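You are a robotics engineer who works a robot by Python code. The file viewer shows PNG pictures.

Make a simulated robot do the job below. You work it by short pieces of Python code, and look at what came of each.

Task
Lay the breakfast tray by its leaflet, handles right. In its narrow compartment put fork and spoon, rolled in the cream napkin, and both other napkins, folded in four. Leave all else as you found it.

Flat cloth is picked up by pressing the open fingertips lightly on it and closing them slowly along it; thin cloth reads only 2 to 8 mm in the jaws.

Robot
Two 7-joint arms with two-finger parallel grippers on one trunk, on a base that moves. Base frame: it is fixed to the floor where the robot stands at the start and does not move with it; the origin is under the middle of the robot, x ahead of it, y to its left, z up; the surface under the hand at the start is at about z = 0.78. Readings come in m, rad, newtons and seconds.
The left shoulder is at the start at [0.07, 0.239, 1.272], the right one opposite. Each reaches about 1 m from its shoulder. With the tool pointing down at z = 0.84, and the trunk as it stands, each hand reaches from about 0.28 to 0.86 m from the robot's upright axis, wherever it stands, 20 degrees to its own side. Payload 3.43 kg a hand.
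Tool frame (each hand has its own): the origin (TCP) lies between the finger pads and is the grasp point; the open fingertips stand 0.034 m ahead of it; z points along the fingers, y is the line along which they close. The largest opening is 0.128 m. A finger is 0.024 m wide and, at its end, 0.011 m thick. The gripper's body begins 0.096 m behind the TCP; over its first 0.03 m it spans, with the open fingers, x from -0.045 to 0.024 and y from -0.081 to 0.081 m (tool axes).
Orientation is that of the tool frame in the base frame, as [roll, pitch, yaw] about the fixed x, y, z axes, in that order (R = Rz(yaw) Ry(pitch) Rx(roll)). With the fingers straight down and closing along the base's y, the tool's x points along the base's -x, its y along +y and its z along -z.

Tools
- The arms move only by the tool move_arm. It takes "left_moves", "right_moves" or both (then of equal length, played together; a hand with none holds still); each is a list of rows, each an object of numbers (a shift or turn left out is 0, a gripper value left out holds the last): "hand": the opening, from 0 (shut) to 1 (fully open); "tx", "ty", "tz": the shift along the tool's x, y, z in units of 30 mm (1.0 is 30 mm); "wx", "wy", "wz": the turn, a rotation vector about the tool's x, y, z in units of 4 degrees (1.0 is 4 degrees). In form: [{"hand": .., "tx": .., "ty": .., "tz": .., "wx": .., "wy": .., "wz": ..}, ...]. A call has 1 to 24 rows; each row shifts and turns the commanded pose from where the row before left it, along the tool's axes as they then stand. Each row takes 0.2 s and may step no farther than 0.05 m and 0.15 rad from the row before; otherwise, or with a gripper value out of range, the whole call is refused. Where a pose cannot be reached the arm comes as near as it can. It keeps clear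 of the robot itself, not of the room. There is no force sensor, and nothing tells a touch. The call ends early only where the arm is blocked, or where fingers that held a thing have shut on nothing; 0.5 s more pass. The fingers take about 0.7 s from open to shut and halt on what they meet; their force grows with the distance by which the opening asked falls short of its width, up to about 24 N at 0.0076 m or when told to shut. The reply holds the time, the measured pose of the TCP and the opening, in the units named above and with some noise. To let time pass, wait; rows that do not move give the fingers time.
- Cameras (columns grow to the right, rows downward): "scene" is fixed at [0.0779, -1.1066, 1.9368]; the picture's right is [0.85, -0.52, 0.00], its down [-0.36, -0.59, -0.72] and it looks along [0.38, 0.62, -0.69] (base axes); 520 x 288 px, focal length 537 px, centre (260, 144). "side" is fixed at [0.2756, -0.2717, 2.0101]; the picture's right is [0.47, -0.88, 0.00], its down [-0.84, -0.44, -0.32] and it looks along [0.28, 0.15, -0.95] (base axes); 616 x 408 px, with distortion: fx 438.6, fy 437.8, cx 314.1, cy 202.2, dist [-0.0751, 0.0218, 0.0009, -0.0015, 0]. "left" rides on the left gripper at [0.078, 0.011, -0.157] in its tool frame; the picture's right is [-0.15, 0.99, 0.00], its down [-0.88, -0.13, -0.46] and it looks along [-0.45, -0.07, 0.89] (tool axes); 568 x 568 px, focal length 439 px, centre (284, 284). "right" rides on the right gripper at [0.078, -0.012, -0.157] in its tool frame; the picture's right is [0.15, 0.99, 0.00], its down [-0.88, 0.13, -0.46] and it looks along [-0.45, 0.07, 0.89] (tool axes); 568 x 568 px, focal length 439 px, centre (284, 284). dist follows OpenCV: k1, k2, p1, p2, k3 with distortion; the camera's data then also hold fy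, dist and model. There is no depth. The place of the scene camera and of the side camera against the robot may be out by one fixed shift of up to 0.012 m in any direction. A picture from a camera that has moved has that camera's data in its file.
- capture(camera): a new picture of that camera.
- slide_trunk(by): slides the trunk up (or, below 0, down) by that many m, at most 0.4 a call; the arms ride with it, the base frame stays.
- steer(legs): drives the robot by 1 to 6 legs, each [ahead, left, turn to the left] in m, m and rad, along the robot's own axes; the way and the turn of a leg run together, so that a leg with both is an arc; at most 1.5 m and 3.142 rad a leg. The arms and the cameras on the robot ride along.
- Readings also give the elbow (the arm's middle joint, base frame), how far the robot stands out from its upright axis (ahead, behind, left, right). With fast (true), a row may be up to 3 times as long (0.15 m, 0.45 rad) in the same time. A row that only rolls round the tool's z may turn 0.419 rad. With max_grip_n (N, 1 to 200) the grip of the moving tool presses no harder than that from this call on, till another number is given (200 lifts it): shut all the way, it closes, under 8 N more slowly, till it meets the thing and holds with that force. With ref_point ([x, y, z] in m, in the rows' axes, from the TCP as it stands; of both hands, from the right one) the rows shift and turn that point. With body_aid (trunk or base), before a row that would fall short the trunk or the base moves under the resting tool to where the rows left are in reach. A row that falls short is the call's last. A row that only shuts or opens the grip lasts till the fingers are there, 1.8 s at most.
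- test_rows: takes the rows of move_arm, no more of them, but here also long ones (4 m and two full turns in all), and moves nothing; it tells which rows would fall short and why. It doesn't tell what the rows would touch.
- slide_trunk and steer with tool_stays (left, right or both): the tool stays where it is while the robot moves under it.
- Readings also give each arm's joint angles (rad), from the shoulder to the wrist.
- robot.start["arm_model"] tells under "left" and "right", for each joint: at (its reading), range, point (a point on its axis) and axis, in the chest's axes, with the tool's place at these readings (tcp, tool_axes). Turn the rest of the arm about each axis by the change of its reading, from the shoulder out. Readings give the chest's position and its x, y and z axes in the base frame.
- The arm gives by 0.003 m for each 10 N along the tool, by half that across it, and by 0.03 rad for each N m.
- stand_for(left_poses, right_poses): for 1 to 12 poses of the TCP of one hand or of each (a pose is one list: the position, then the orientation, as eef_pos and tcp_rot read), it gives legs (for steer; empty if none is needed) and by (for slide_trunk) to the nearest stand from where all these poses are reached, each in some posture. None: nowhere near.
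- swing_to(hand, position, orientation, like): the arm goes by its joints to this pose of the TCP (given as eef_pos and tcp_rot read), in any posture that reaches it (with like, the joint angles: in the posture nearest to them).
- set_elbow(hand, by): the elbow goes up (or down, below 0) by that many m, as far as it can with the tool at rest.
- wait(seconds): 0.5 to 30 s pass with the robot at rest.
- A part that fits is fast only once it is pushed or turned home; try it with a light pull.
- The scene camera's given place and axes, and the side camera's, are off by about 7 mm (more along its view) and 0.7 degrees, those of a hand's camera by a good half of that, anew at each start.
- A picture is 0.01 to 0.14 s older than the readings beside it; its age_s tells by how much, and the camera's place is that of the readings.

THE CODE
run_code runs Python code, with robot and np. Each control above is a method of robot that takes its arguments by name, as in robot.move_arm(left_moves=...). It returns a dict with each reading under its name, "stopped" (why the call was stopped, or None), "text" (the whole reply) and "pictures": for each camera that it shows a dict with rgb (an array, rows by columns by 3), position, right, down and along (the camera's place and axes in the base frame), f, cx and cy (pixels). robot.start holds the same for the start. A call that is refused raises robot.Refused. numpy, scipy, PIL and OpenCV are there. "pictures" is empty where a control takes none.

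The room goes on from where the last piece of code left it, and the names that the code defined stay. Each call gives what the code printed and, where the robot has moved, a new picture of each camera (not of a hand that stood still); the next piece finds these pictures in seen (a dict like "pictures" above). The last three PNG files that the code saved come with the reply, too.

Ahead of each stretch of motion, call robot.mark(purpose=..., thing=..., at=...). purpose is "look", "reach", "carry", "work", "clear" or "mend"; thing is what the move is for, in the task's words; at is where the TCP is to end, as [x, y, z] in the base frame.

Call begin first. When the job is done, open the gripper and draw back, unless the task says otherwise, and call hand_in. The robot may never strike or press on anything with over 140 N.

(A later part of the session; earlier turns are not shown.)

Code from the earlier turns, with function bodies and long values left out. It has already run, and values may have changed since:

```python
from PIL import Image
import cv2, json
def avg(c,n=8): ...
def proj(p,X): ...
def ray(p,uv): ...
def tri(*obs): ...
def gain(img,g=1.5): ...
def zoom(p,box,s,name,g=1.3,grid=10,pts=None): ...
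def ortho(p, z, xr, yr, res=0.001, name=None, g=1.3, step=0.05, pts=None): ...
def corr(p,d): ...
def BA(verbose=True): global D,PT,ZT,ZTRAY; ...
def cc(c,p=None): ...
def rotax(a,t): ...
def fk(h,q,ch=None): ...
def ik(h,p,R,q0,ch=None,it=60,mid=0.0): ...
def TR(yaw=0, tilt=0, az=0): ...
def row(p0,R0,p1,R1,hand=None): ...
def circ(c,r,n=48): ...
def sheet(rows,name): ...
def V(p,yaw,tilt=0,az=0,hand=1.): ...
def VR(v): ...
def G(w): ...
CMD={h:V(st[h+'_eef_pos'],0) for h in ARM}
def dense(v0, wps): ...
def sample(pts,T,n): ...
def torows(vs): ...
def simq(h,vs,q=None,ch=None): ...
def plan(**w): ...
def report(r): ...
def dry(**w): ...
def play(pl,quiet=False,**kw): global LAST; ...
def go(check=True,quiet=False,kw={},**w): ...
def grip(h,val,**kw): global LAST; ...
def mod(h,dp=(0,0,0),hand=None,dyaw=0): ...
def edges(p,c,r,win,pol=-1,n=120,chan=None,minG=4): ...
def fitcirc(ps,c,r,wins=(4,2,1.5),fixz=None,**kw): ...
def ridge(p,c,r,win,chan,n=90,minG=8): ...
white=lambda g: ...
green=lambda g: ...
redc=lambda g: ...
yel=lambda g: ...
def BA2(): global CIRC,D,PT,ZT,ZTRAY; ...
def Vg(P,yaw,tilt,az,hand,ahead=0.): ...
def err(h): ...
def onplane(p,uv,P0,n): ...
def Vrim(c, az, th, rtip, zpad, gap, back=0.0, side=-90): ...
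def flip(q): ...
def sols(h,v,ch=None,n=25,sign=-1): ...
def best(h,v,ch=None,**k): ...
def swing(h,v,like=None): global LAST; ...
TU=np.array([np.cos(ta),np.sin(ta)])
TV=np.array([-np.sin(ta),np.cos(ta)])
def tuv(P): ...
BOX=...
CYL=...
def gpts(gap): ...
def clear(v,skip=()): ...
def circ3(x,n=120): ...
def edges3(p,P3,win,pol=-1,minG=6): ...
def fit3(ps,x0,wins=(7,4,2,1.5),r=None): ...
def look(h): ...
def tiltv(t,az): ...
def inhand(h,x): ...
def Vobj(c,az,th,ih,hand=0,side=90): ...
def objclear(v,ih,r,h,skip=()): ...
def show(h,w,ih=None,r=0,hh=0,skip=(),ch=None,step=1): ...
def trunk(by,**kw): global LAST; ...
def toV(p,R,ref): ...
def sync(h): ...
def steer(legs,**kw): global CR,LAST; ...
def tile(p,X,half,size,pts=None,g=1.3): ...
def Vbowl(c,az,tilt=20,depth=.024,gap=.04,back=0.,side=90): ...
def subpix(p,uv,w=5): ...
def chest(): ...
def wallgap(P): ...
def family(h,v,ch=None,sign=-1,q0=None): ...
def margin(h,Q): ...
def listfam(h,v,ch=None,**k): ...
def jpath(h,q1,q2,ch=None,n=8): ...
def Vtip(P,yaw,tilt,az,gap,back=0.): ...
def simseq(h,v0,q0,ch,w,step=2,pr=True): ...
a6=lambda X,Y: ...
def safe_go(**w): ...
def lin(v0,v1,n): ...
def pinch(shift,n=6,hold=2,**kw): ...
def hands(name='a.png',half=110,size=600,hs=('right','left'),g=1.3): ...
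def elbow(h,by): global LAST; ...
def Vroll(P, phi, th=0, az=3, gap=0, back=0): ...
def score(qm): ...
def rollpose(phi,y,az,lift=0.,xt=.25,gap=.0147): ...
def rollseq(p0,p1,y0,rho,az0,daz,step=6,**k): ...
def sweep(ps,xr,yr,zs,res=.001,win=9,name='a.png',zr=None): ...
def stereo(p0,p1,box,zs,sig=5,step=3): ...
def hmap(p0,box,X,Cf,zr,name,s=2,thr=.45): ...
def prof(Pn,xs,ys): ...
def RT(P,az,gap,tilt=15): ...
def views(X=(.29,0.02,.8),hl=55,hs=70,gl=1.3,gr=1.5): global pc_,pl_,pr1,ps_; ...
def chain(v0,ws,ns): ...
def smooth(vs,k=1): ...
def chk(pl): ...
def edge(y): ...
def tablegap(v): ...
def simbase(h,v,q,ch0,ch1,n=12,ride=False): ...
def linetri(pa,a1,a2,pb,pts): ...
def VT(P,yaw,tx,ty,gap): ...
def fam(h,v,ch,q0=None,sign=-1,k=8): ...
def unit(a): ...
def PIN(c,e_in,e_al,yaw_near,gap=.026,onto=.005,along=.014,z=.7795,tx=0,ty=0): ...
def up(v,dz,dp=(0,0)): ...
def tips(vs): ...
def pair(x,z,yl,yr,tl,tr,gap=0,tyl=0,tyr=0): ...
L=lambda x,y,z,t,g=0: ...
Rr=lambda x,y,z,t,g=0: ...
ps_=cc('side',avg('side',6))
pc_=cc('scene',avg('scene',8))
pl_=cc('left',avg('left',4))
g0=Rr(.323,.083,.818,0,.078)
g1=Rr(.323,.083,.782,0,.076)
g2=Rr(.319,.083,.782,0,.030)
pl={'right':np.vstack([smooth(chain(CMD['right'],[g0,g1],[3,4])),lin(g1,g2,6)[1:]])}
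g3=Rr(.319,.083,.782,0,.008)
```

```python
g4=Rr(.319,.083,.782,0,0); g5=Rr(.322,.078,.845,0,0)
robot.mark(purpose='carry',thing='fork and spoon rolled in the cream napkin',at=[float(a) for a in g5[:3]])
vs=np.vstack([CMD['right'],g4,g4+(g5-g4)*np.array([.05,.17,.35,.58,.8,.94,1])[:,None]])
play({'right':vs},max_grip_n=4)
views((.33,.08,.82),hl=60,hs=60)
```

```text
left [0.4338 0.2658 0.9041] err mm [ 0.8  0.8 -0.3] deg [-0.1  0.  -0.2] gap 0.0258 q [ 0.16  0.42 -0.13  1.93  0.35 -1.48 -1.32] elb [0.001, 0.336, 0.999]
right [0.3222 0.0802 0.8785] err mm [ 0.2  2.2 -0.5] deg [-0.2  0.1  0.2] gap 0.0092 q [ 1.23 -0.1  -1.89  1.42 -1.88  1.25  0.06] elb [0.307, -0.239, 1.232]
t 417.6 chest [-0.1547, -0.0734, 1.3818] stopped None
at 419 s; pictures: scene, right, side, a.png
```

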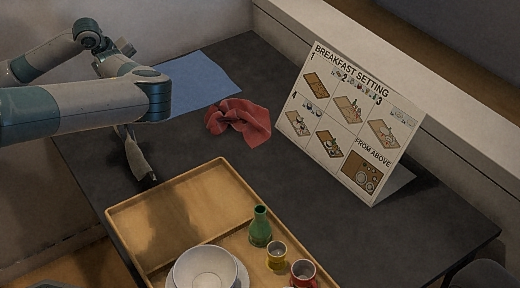

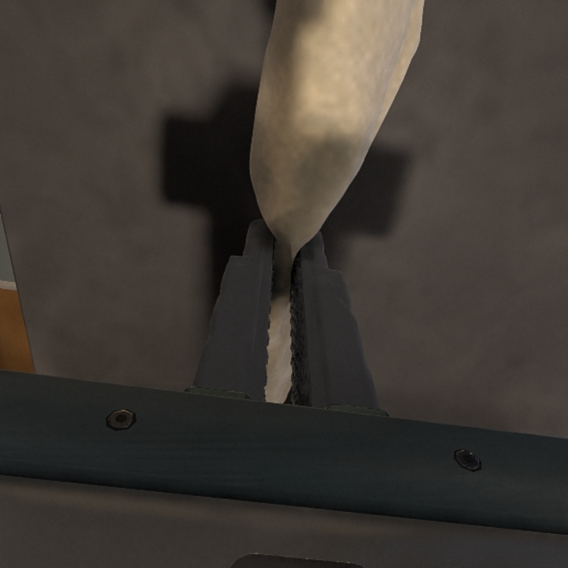

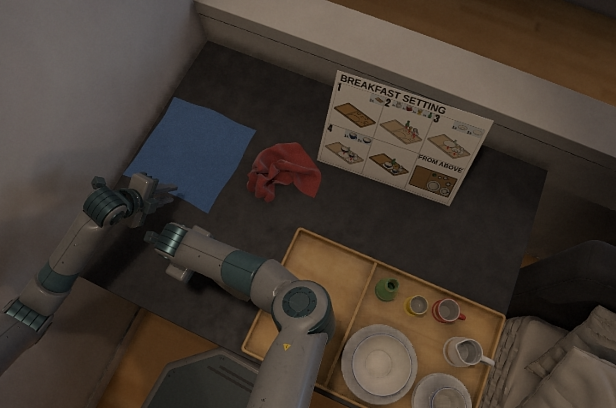

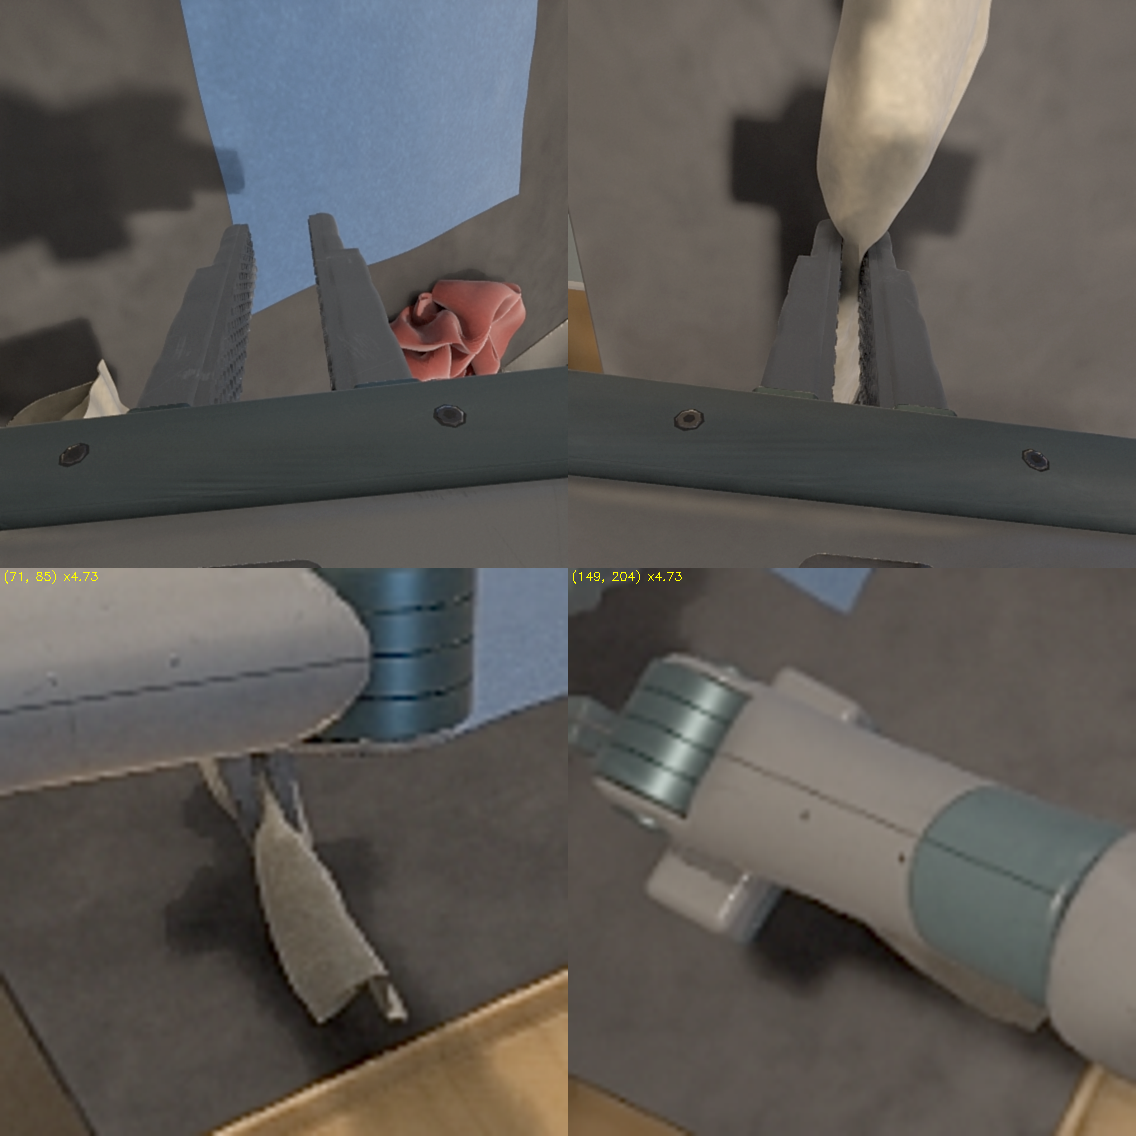

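```python
print(tri((pc_,(138.7,180.6)),(ps_,(247.7,301))))
def ony(p,uv,y):
    d=ray(p,uv)[0]; return p['position']+d*(y-p['position'][1])/d[1]
for uv in [(138.7,180.6),(156.6,180.6),(152,171)]: print([ony(pc_,uv,y).round(3) for y in (-.05,-.06,-.07)])
print([ony(pl_,(102,360),y).round(3) for y in (.20,.21,.22)])
zoom(pc_,(105,115,175,190),13,'c.png',1.7,10)
zoom(pl_,(0,330,150,430),7,'b.png',1.6,10)
```

```text
(array([ 0.29591435, -0.06308027,  0.81738116]), [array([ 0., -0.]), array([-0.,  0.])])
[array([ 0.299, -0.05 ,  0.804]), array([ 0.296, -0.06 ,  0.814]), array([ 0.294, -0.07 ,  0.825])]
[array([ 0.349, -0.05 ,  0.776]), array([ 0.346, -0.06 ,  0.787]), array([ 0.344, -0.07 ,  0.798])]
[array([ 0.341, -0.05 ,  0.82 ]), array([ 0.339, -0.06 ,  0.831]), array([ 0.336, -0.07 ,  0.841])]
[array([0.362, 0.2  , 0.802]), array([0.362, 0.21 , 0.819]), array([0.363, 0.22 , 0.837])]
at 419 s; pictures: c.png, b.png
```

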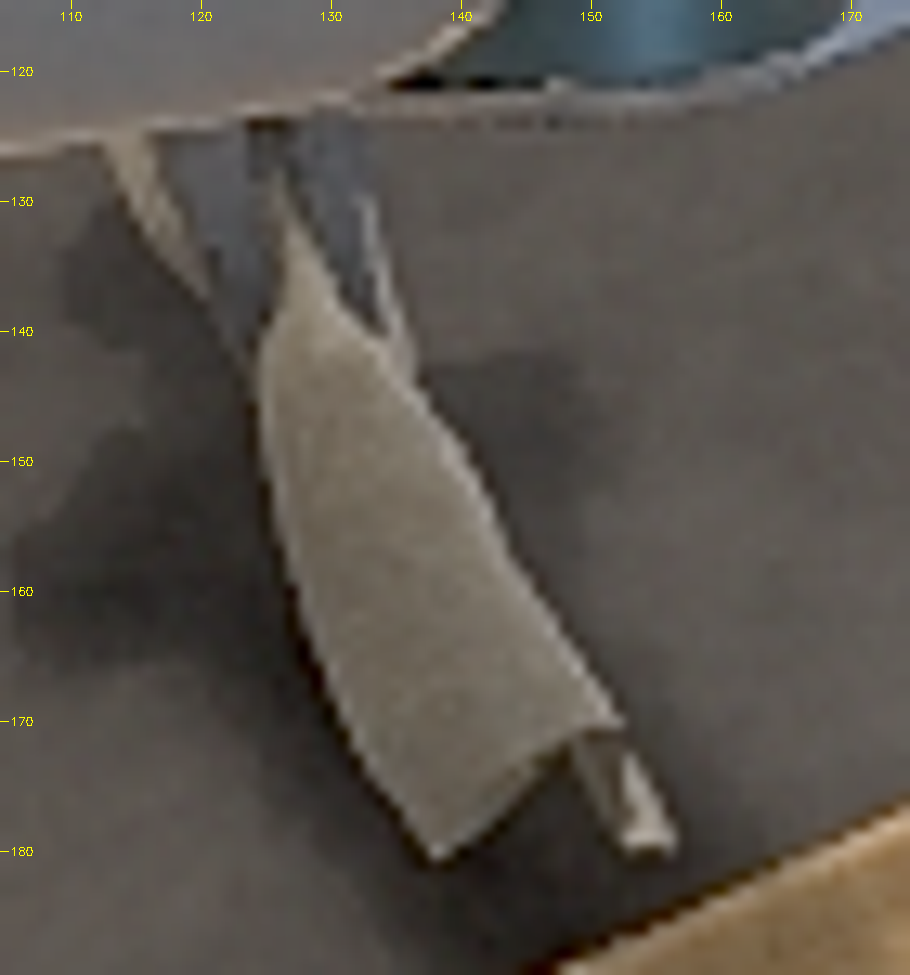

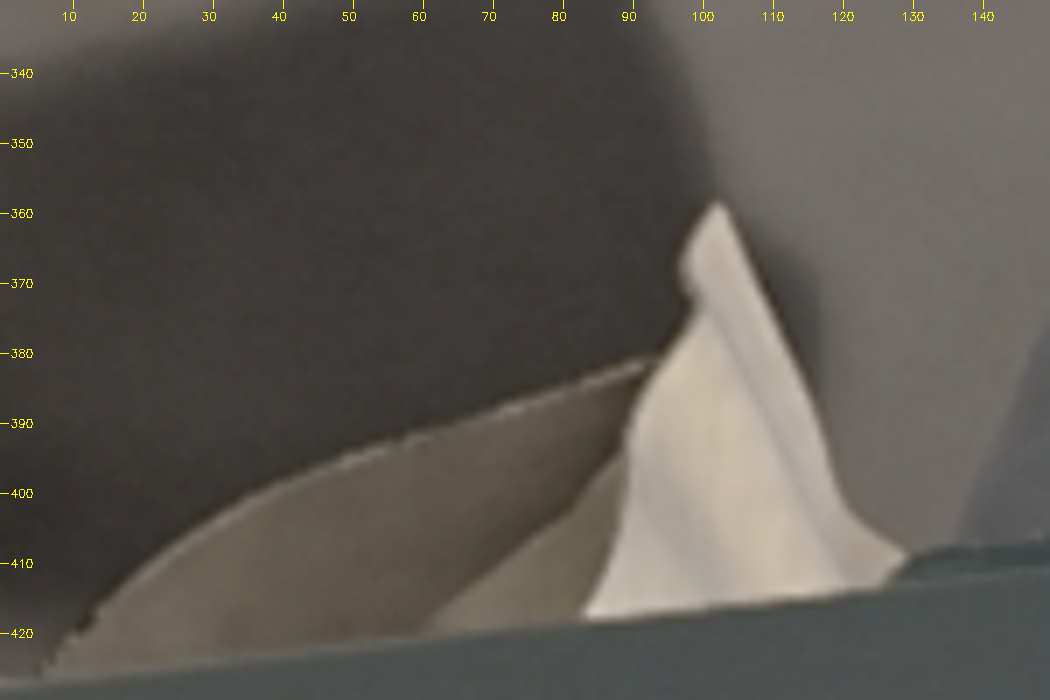

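```python
def UV(u,v,z): return np.r_[TU*u+TV*v,z]
YR=185.5
w1=VT((.335,.02,.885),255,0,0,0); w2=VT(UV(.356,-.19,.885),YR+4,0,0,0); w3=VT(UV(.356,-.232,.848),YR,0,0,0)
pl=plan(right=[(w1,.12,.03),(w2,.16,.035),(w3,.09,0)])
print(len(pl['right']))
if chk(pl):
    robot.mark(purpose='carry',thing='fork and spoon rolled in the cream napkin',at=[float(a) for a in w3[:3]])
    play(pl,max_grip_n=4)
    views(UV(.356,-.24,.81),hl=85,hs=80)
```

```text
15
every row is in reach
right ik 0.0 q [ 1.18  0.56 -1.76  1.78 -1.99  1.27  1.23] dq 0.12 wall 0.735 step 0.025 0.139 ('rim3', 78.0, 'zf', 0.887, 'zb', 1.015) zb 0.975
left [0.4339 0.265  0.9044] err mm [ 0.9  0.  -0. ] deg [-0.1  0.  -0.2] gap 0.0258 q [ 0.15  0.42 -0.12  1.92  0.35 -1.48 -1.33] elb [0.001, 0.336, 1.0]
right [ 0.3706 -0.208   0.882 ] err mm [1.1 1.8 0. ] deg [-0.  -0.1  0.1] gap 0.0059 q [ 1.19  0.55 -1.77  1.78 -2.    1.27  1.24] elb [0.264, -0.51, 1.234]
t 426.2 chest [-0.1548, -0.0753, 1.3823] stopped None
at 426 s; pictures: scene, right, side, a.png
```

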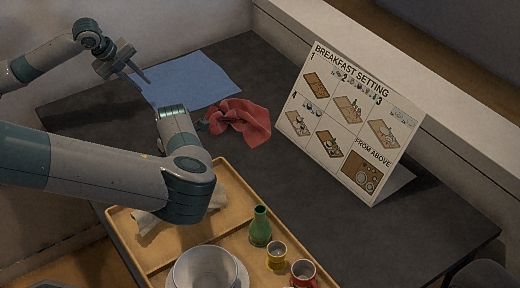

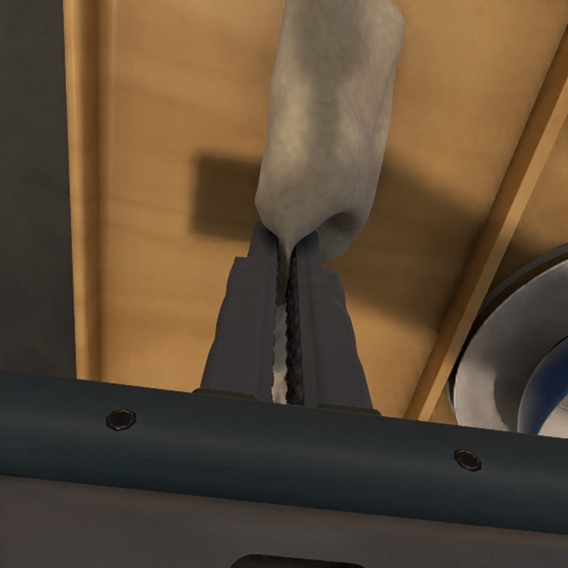

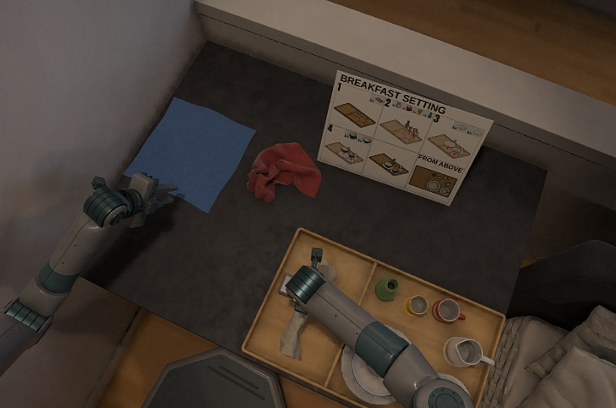

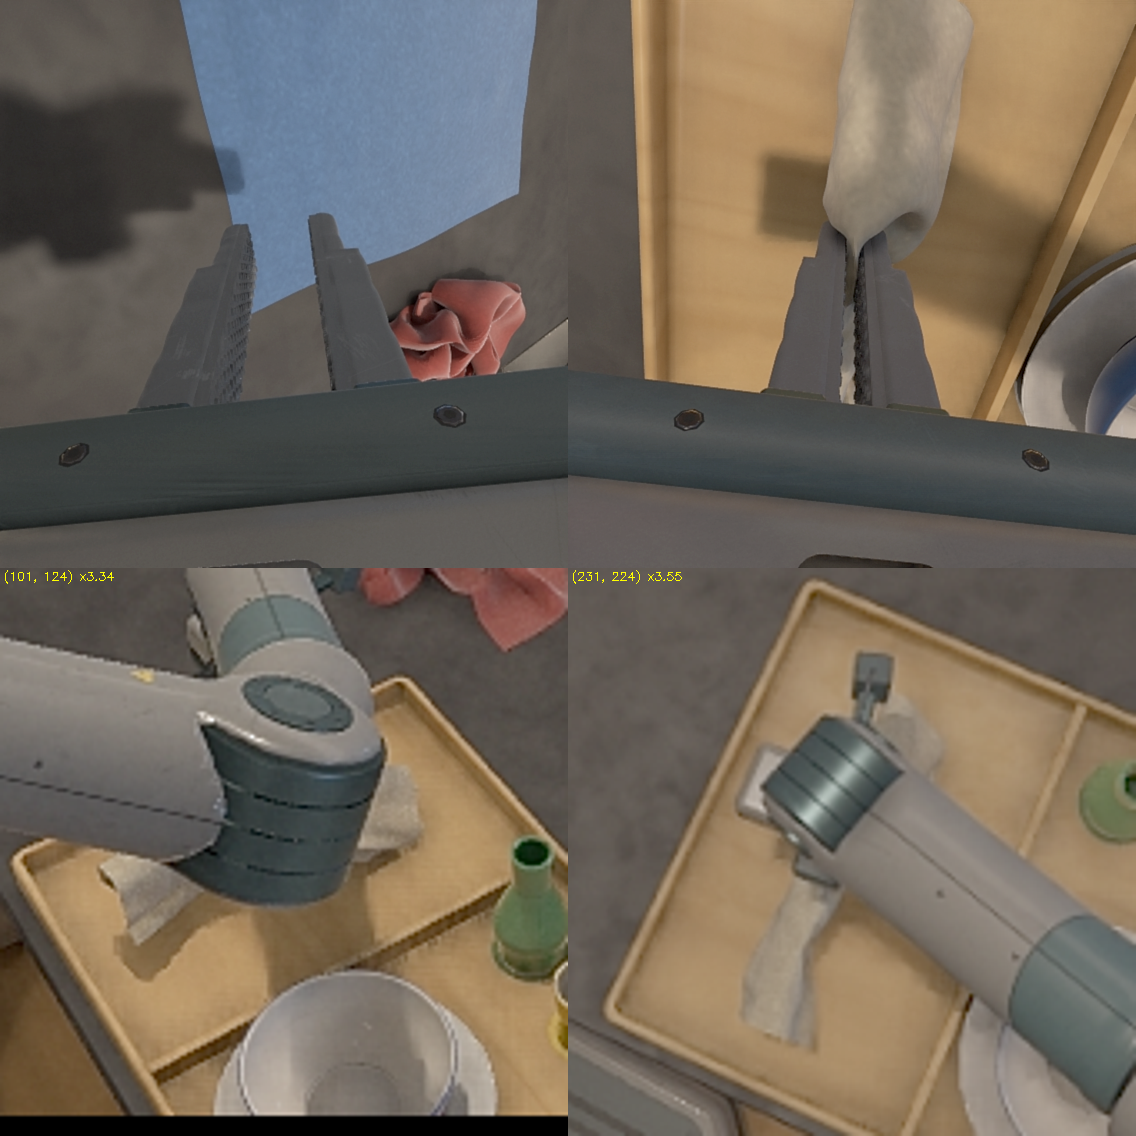

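```python
pc_=cc('scene',avg('scene',8)); ps_=cc('side',avg('side',8)); pr1=cc('right',avg('right',4))
zoom(pc_,(120,165,240,250),9,'a.png',1.6,10)
zoom(ps_,(265,245,350,370),8,'b.png',2.0,10)
zoom(pr1,(200,0,440,300),3.4,'c.png',1.9,20)
```

```text
at 426 s; pictures: a.png, b.png, c.png
```

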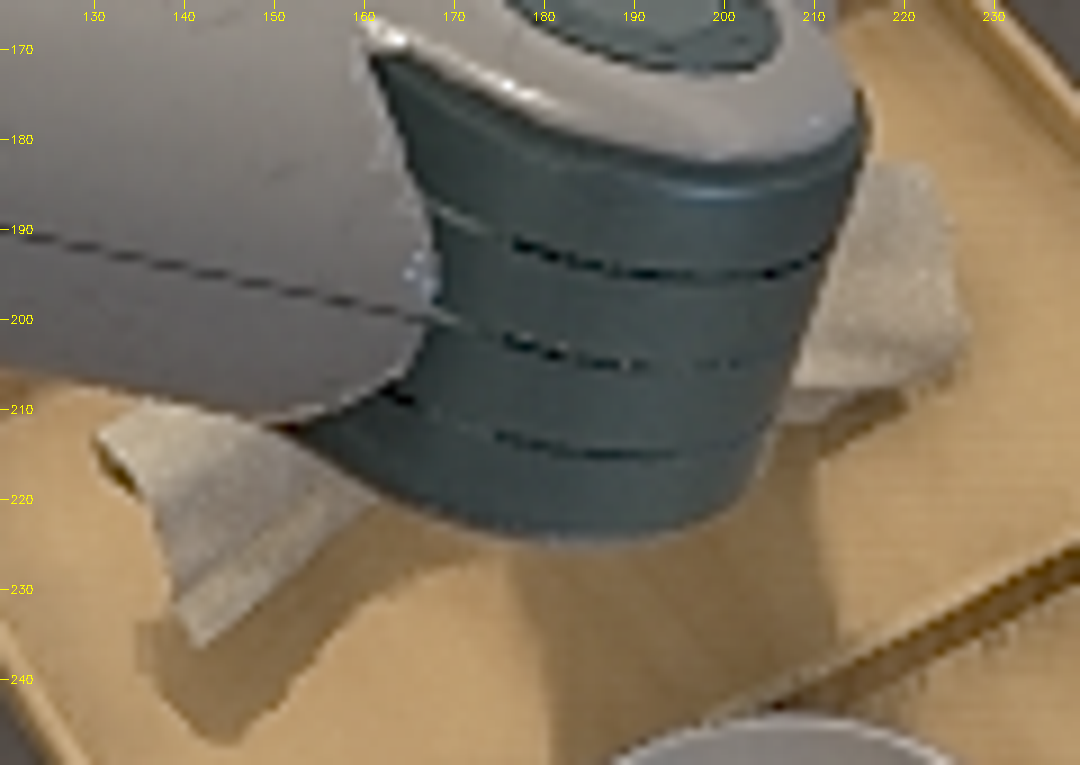

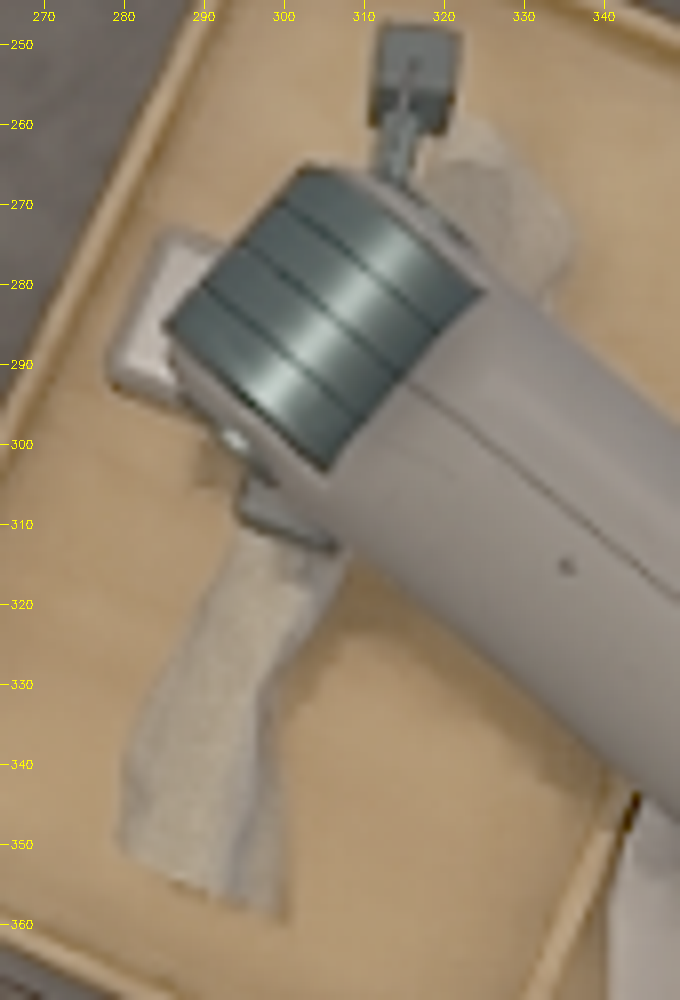

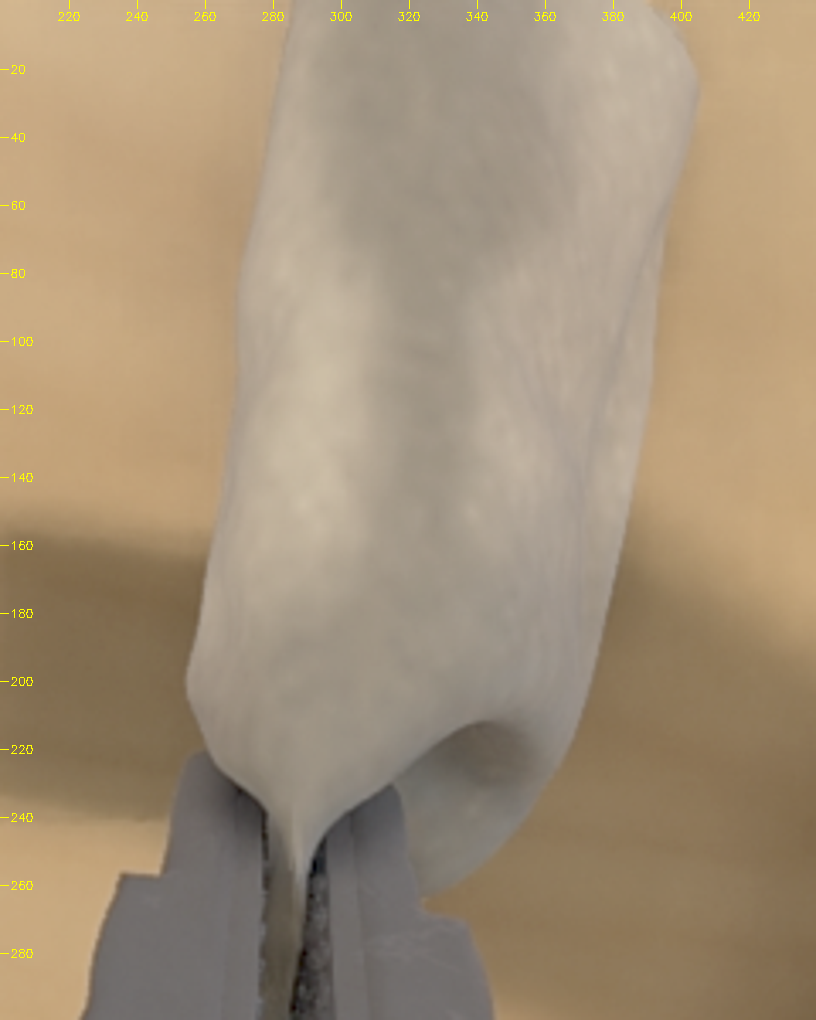

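```python
for a,b in [((130.5,213),(279.5,350)),((142,236),(300,359)),((227,202),(336,275)),((222,183),(324,259)),((136,220),(293,356))]:
    X,e=tri((pc_,a),(ps_,b)); print(X.round(4),tuv(X).round(4),e)
print(tri((pc_,(227,202)),(ps_,(336,275)),(pr1,(405,23))))
```

```text
[ 0.2279 -0.203   0.8664] [ 0.215  -0.2165] [array([ 0., -0.]), array([-0.,  0.])]
[ 0.2317 -0.2577  0.8318] [ 0.2155 -0.2714] [array([ 0.1, -0. ]), array([-0.,  0.])]
[ 0.4757 -0.2404  0.7975] [ 0.4602 -0.269 ] [array([-1.1,  0.4]), array([ 0.8, -0.9])]
[ 0.4918 -0.1908  0.8203] [ 0.4793 -0.2205] [array([ 0.3, -0.1]), array([-0.2,  0.2])]
[ 0.2308 -0.2397  0.8768] [ 0.2157 -0.2534] [array([ 0.3, -0.1]), array([-0.2,  0.2])]
(array([ 0.47613583, -0.24054067,  0.79769173]), [array([-1. ,  0.3]), array([ 0.9, -1. ]), array([-1.2,  1.8])])
at 426 s; pictures: none, as the robot has not moved
```

```python
ws=[VT(UV(.356,-.236,.835),YR,0,0,0),VT(UV(.356,-.262,.820),YR-3,0,0,0),VT(UV(.356,-.268,.814),YR-4,0,0,0)]
pl={'right':smooth(chain(CMD['right'],ws,[2,4,2]))}
robot.mark(purpose='carry',thing='fork and spoon rolled in the cream napkin',at=[float(a) for a in ws[-1][:3]])
play(pl,max_grip_n=4)
views(UV(.356,-.26,.80),hl=70,hs=70)
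```

```text
left [0.4338 0.265  0.9044] err mm [ 0.8  0.  -0. ] deg [ 0.   0.  -0.2] gap 0.0258 q [ 0.15  0.42 -0.12  1.92  0.35 -1.48 -1.33] elb [0.001, 0.336, 1.0]
right [ 0.3729 -0.2437  0.8484] err mm [1.2 2.1 0.4] deg [-0.1 -0.   0.2] gap 0.0061 q [ 1.13  0.6  -1.77  1.73 -2.03  1.21  1.23] elb [0.246, -0.529, 1.219]
t 428.2 chest [-0.155, -0.0755, 1.3823] stopped None
at 428 s; pictures: scene, right, side, a.png
```

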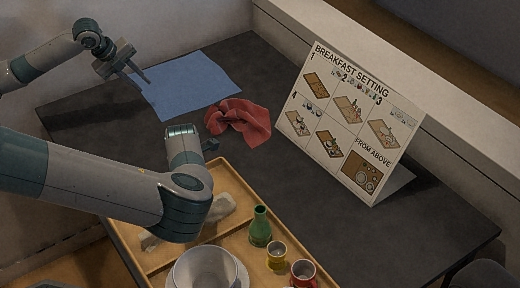

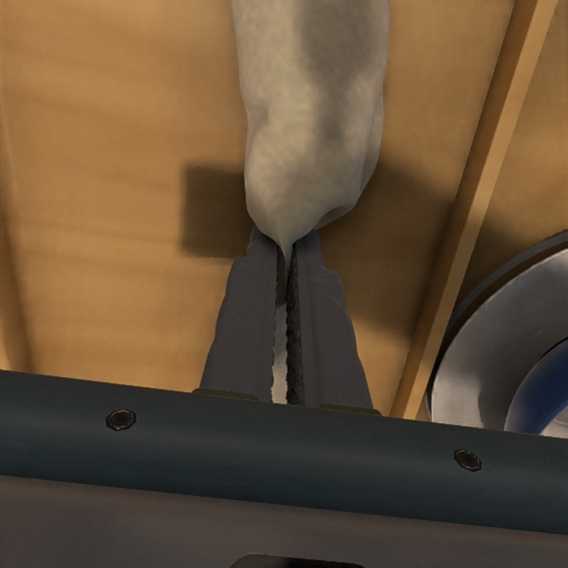

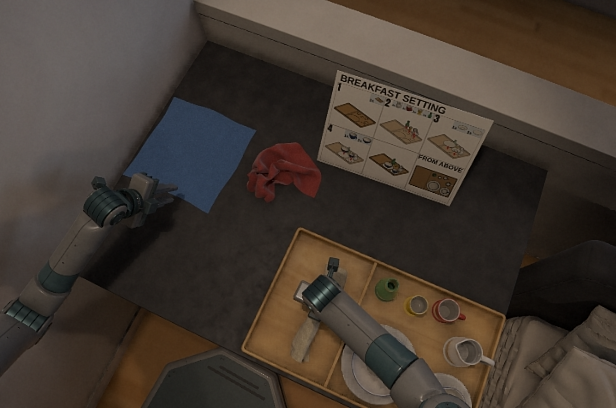

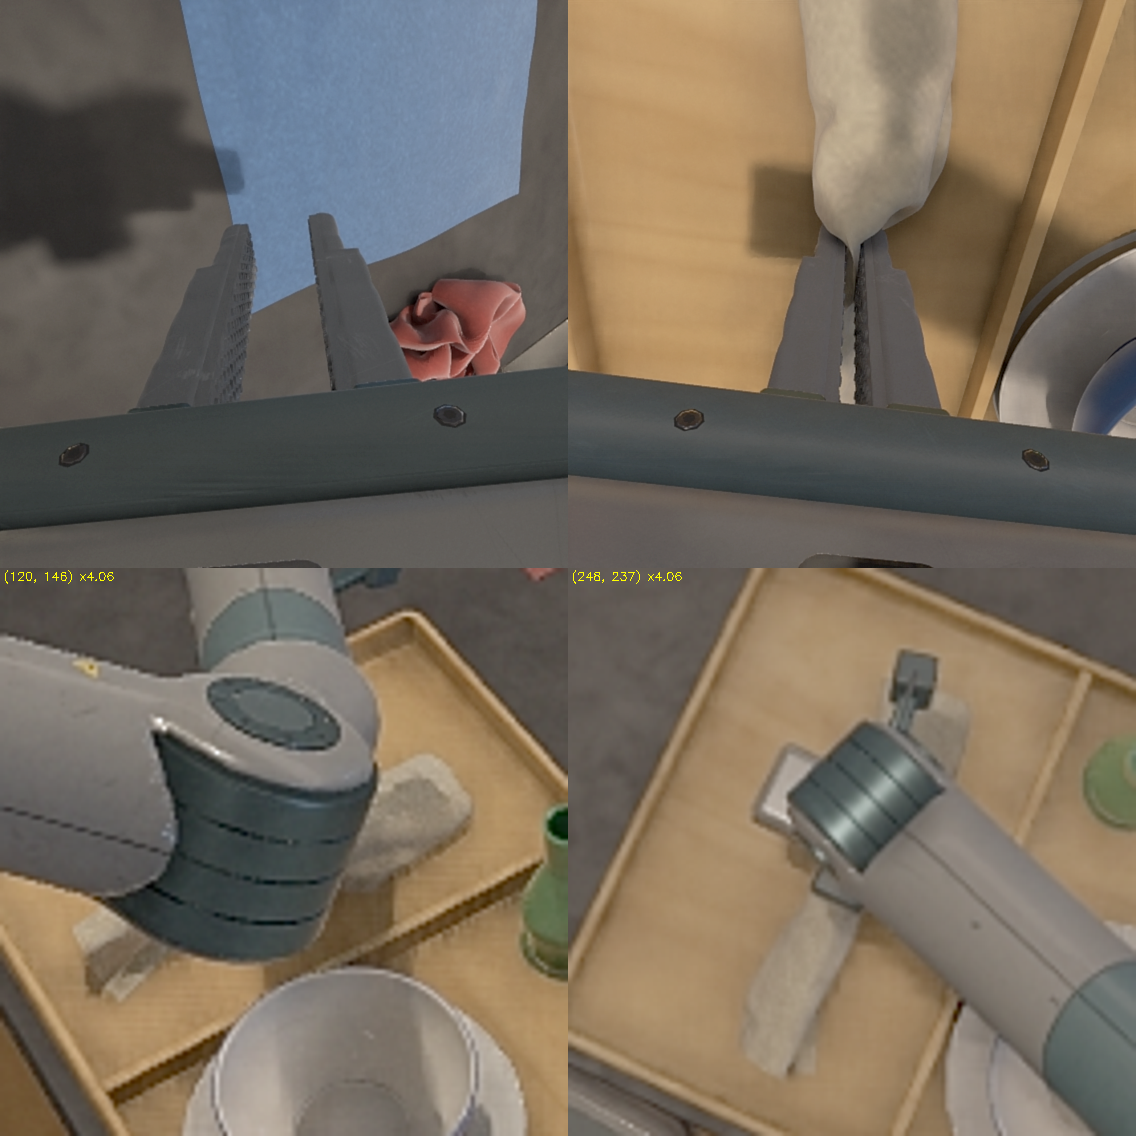

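```python
pc_=cc('scene',avg('scene',8)); ps_=cc('side',avg('side',8))
def orthoT(p,z,name,g=1.8,res=.0005,ur=(.165,.55),vr=(-.38,-.10)):
    us=np.arange(ur[1],ur[0],-res); vs=np.arange(vr[1],vr[0],-res)
    XY=us[:,None,None]*TU+vs[None,:,None]*TV
    X=np.concatenate([XY,np.full(XY.shape[:2]+(1,),z)],-1); uv=proj(p,X).astype(np.float32)
    a=cv2.remap(gain(p['rgb'],g),uv[...,0],uv[...,1],cv2.INTER_CUBIC); b=a.copy()
    for u in np.arange(np.ceil(ur[0]/.02)*.02,ur[1],.02):
        r=int(round((ur[1]-u)/res)); cv2.line(b,(0,r),(b.shape[1],r),(255,255,255),1)
    for v in np.arange(np.ceil(vr[0]/.02)*.02,vr[1],.02):
        c=int(round((vr[1]-v)/res)); cv2.line(b,(c,0),(c,b.shape[0]),(255,255,255),1)
    a=cv2.addWeighted(a,.85,b,.15,0)
    for u in np.arange(np.ceil(ur[0]/.02)*.02,ur[1],.02): cv2.putText(a,'%.2f'%u,(2,int(round((ur[1]-u)/res))-2),0,.4,(255,255,0),1)
    for v in np.arange(np.ceil(vr[0]/.04)*.04,vr[1],.04): cv2.putText(a,'%.2f'%v,(int(round((vr[1]-v)/res))-18,12),0,.4,(255,255,0),1)
    if name: Image.fromarray(a).save(name)
    return a
sheet([[orthoT(ps_,.80,None),orthoT(pc_,.80,None,1.5)]],'a.png')
zoom(pc_,(130,215,180,260),16,'b.png',1.7,5)
zoom(ps_,(280,325,325,370),16,'c.png',2.0,5)
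```

```text
at 428 s; pictures: a.png, b.png, c.png
```

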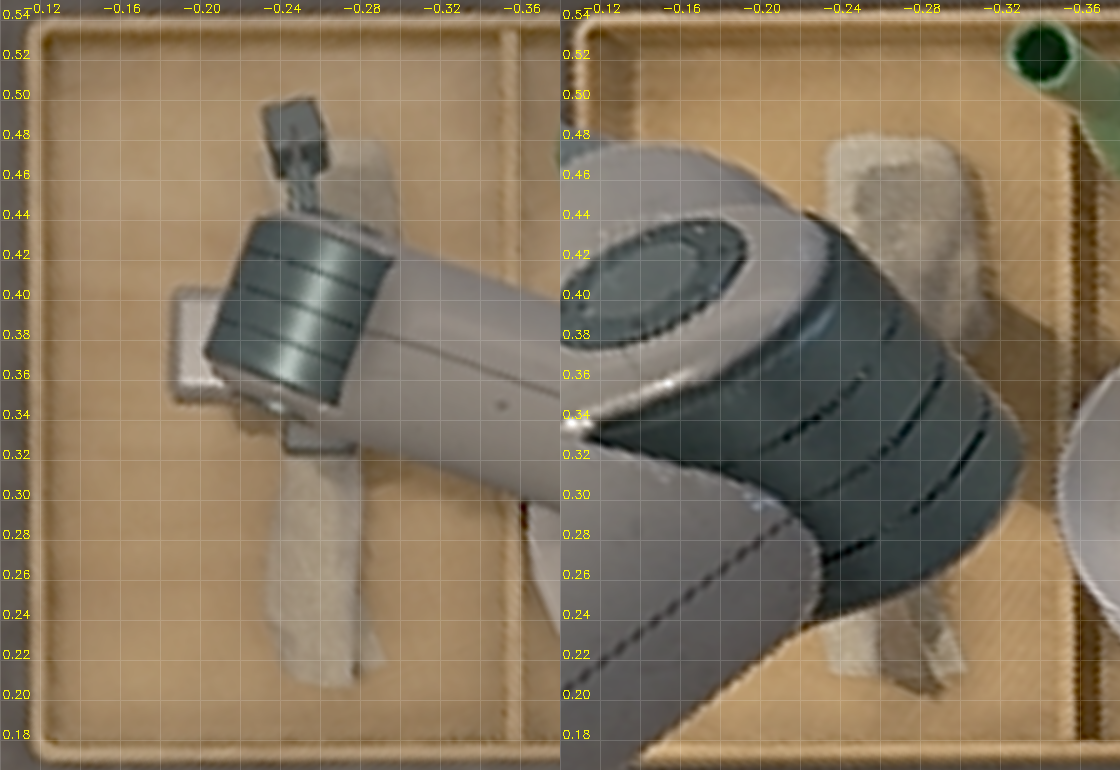

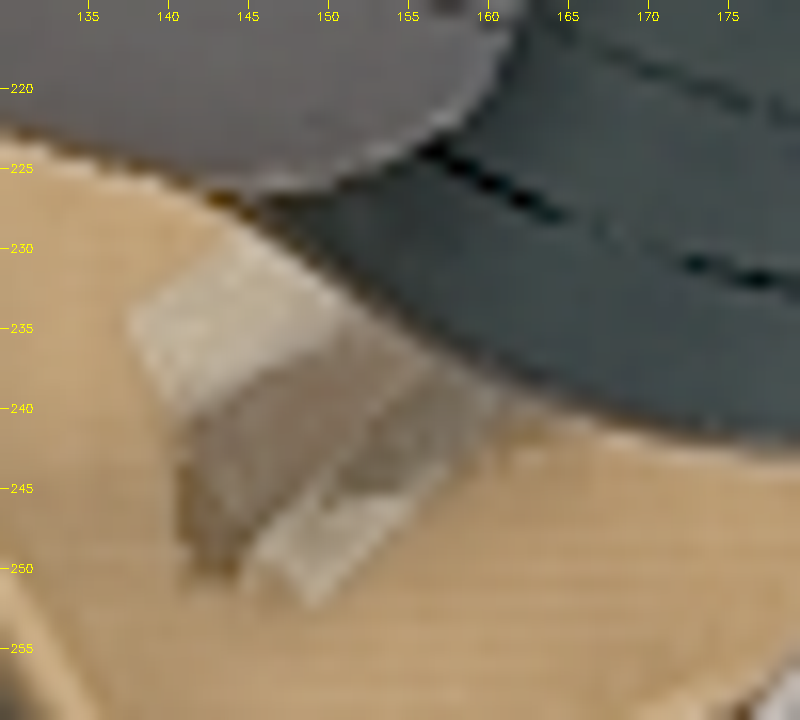

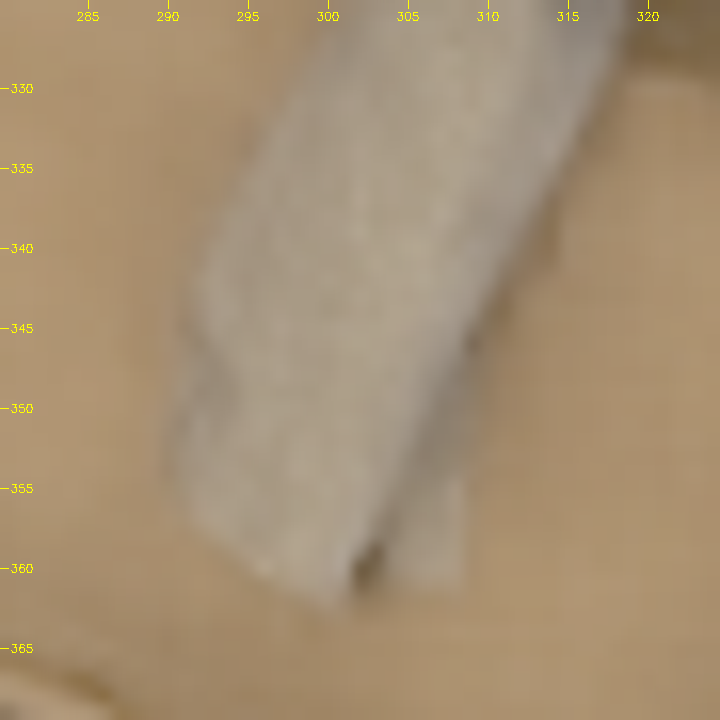

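```python
w=VT(UV(.359,-.315,.813),YR-4,0,0,0)
pl={'right':smooth(chain(CMD['right'],[w],[7]))}
print(clear(w))
robot.mark(purpose='carry',thing='fork and spoon rolled in the cream napkin',at=[float(a) for a in w[:3]])
play(pl,max_grip_n=4)
pc_=cc('scene',avg('scene',8)); ps_=cc('side',avg('side',8))
sheet([[orthoT(ps_,.80,None),orthoT(pc_,.80,None,1.5)]],'a.png')
```

```text
('rim4', 27.2, 'zf', 0.815, 'zb', 0.943)
left [0.4337 0.2647 0.9046] err mm [ 0.7 -0.3  0.2] deg [ 0.   0.  -0.2] gap 0.0258 q [ 0.15  0.42 -0.12  1.92  0.35 -1.48 -1.33] elb [0.001, 0.336, 1.0]
right [ 0.3793 -0.2904  0.8473] err mm [1.7 2.1 0.3] deg [0.  0.1 0.2] gap 0.0061 q [ 1.13  0.69 -1.76  1.72 -2.01  1.18  1.14] elb [0.229, -0.56, 1.227]
t 430.2 chest [-0.1551, -0.0758, 1.3823] stopped None
at 430 s; pictures: scene, right, side, a.png
```

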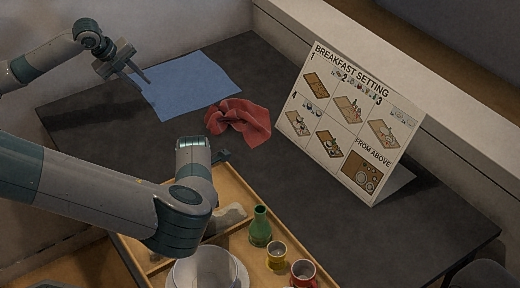

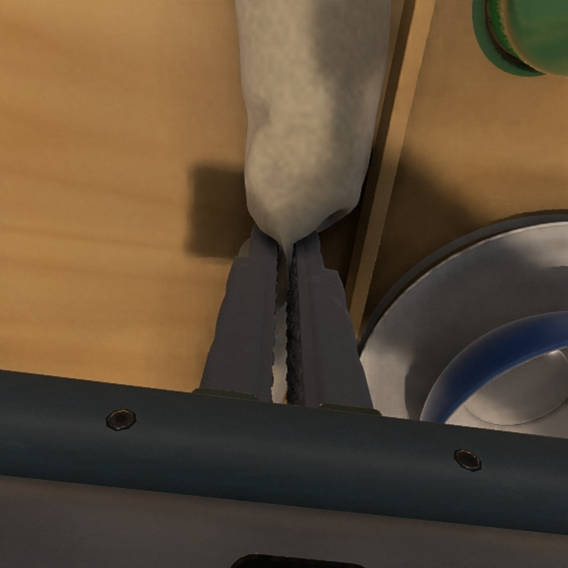

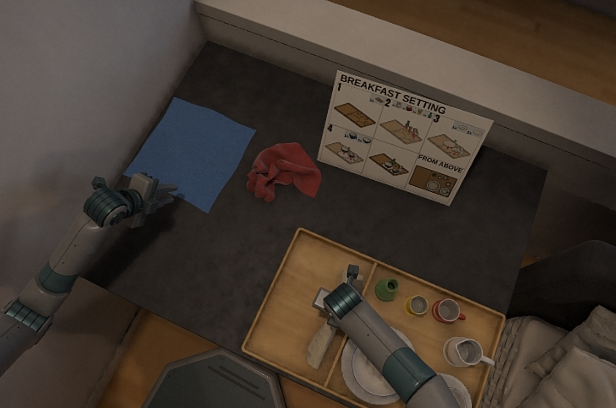

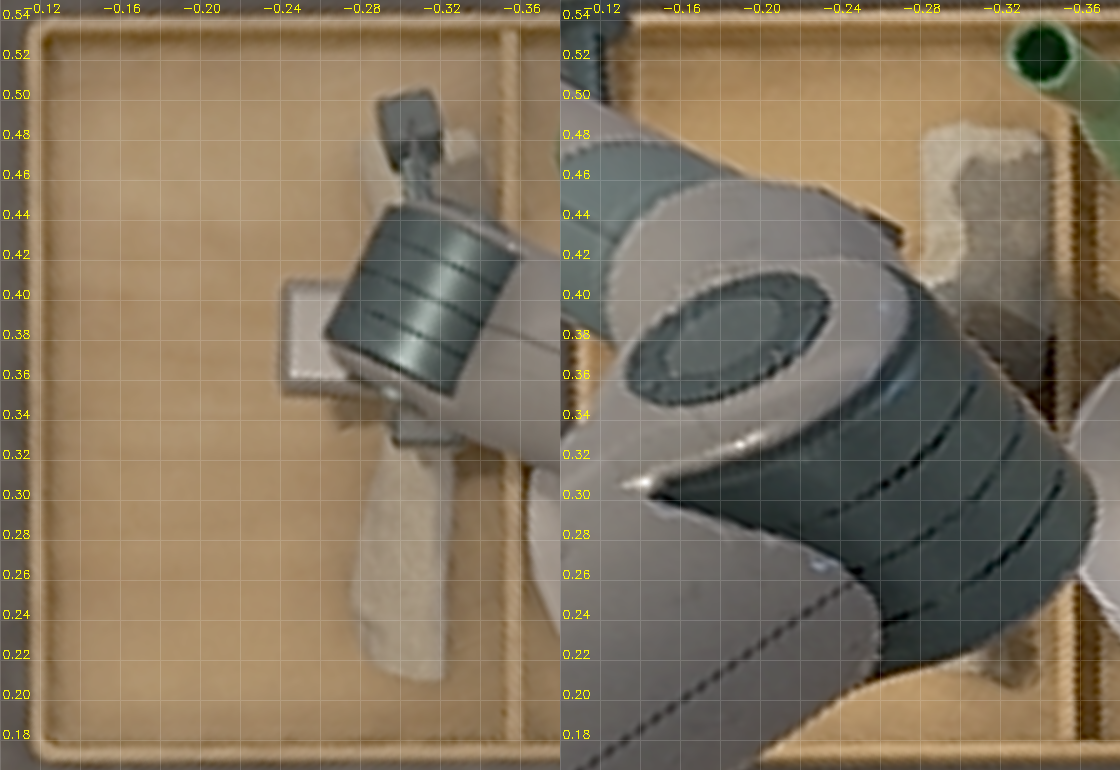

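```python
w1=VT(UV(.359,-.321,.810),YR+2,0,0,0); w2=VT(UV(.359,-.321,.810),YR+2,0,0,.034); w3=VT(UV(.359,-.319,.822),YR+2,0,0,.042); w4=VT(UV(.375,-.285,.89),YR+4,0,0,.04)
print(clear(w2),clear(w3),clear(w4))
robot.mark(purpose='carry',thing='fork and spoon rolled in the cream napkin',at=[float(a) for a in w1[:3]])
play({'right':smooth(chain(CMD['right'],[w1],[3]))},quiet=True,max_grip_n=4)
robot.mark(purpose='clear',thing='fork and spoon rolled in the cream napkin',at=[float(a) for a in w4[:3]])
play({'right':smooth(chain(CMD['right'],[w2,w2,w3,w4],[4,1,2,4]))},max_grip_n=8)
views(UV(.356,-.3,.80),hl=70,hs=70)
```

```text
('rim4', 7.3, 'zf', 0.812, 'zb', 0.94) ('rim4', 19.0, 'zf', 0.824, 'zb', 0.952) ('rim4', 93.6, 'zf', 0.892, 'zb', 1.02)
left [0.4339 0.2649 0.9045] err mm [ 0.9 -0.1  0.1] deg [ 0.   0.  -0.2] gap 0.0258 q [ 0.16  0.42 -0.12  1.93  0.35 -1.48 -1.33] elb [0.001, 0.336, 0.999]
right [ 0.3932 -0.2591  0.9243] err mm [1.5 2.5 0.3] deg [-0.3 -0.2  0.2] gap 0.0409 q [ 1.26  0.66 -1.74  1.81 -1.92  1.29  1.06] elb [0.252, -0.55, 1.267]
t 435.2 chest [-0.1548, -0.0755, 1.3816] stopped None
at 435 s; pictures: scene, right, side, a.png
```

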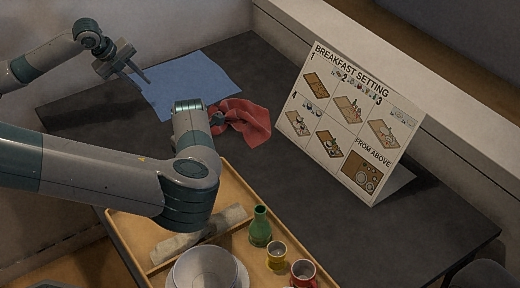

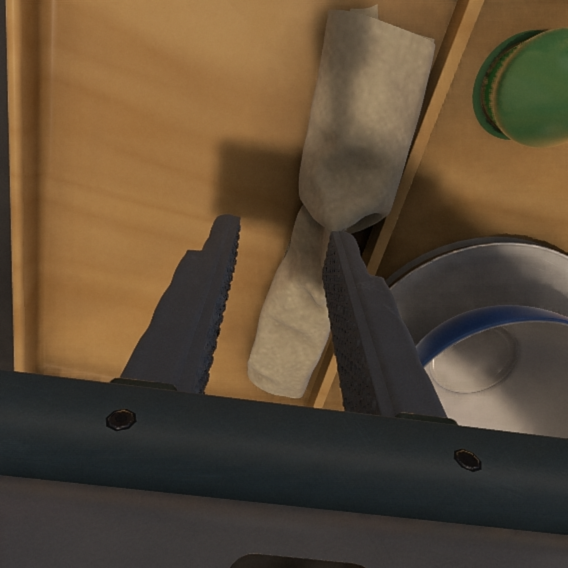

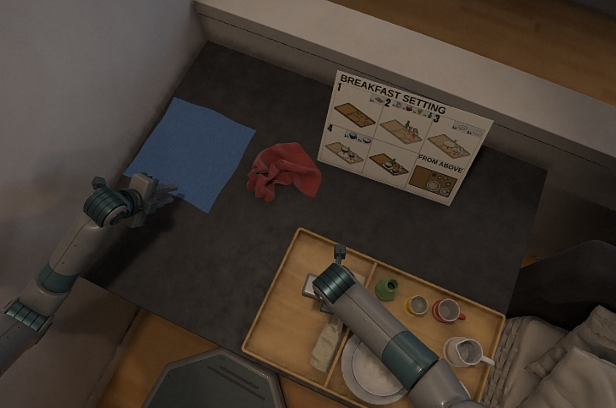

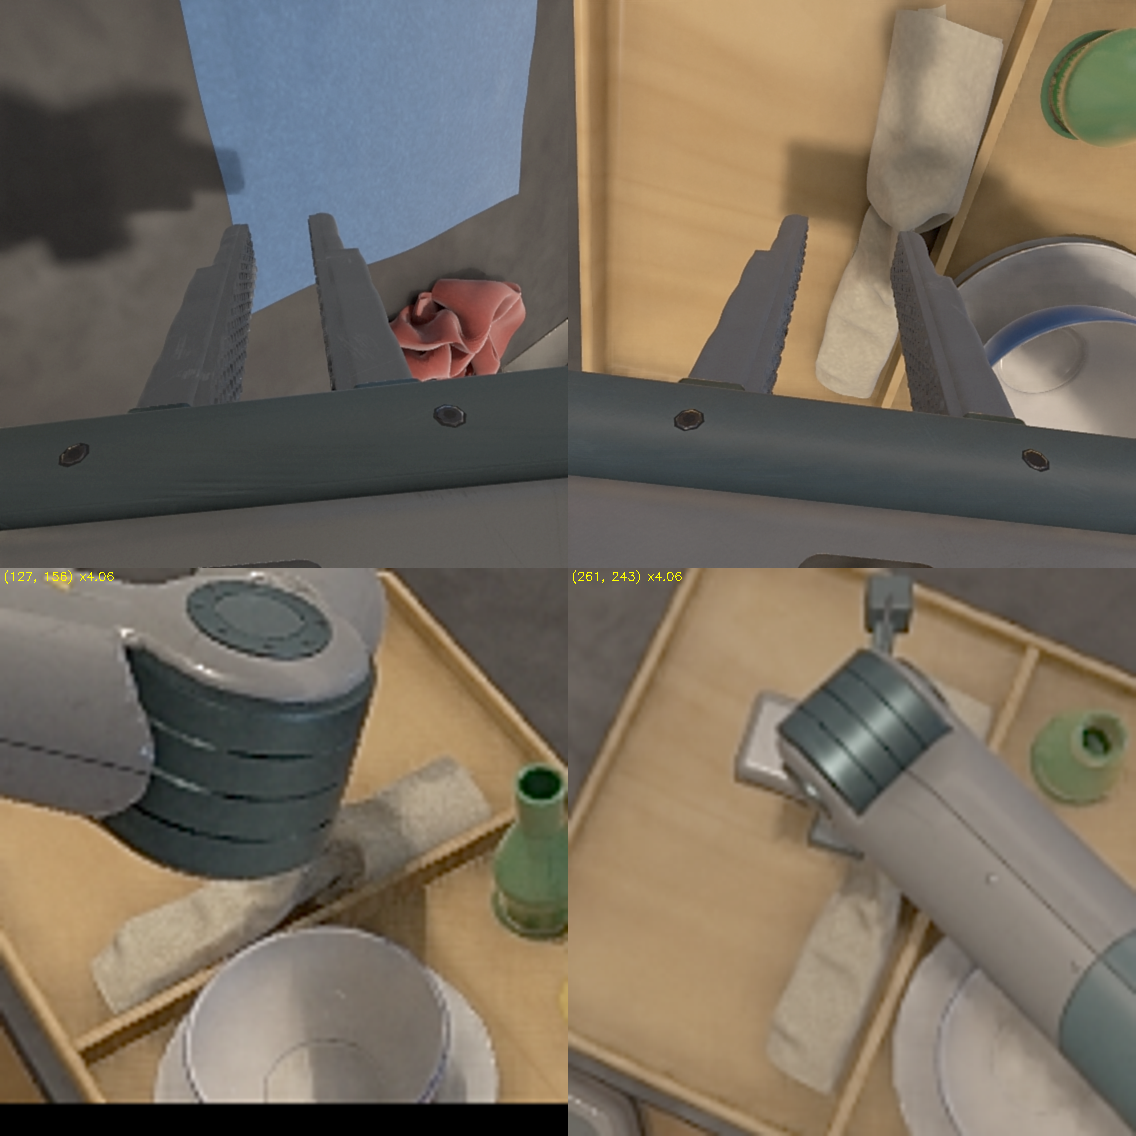

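```python
pc_=cc('scene',avg('scene',8)); ps_=cc('side',avg('side',8)); pr1=cc('right',avg('right',4)); pl_=cc('left',avg('left',4))
sheet([[orthoT(pr1,.80,None,1.6),orthoT(pc_,.80,None,1.5)]],'a.png')
ortho(ps_,.785,(.54,.82),(-.12,.18),.0003,'b.png',2.2,.02)
zoom(pl_,(380,265,540,390),7,'c.png',1.8,10)
```

```text
at 435 s; pictures: a.png, b.png, c.png
```

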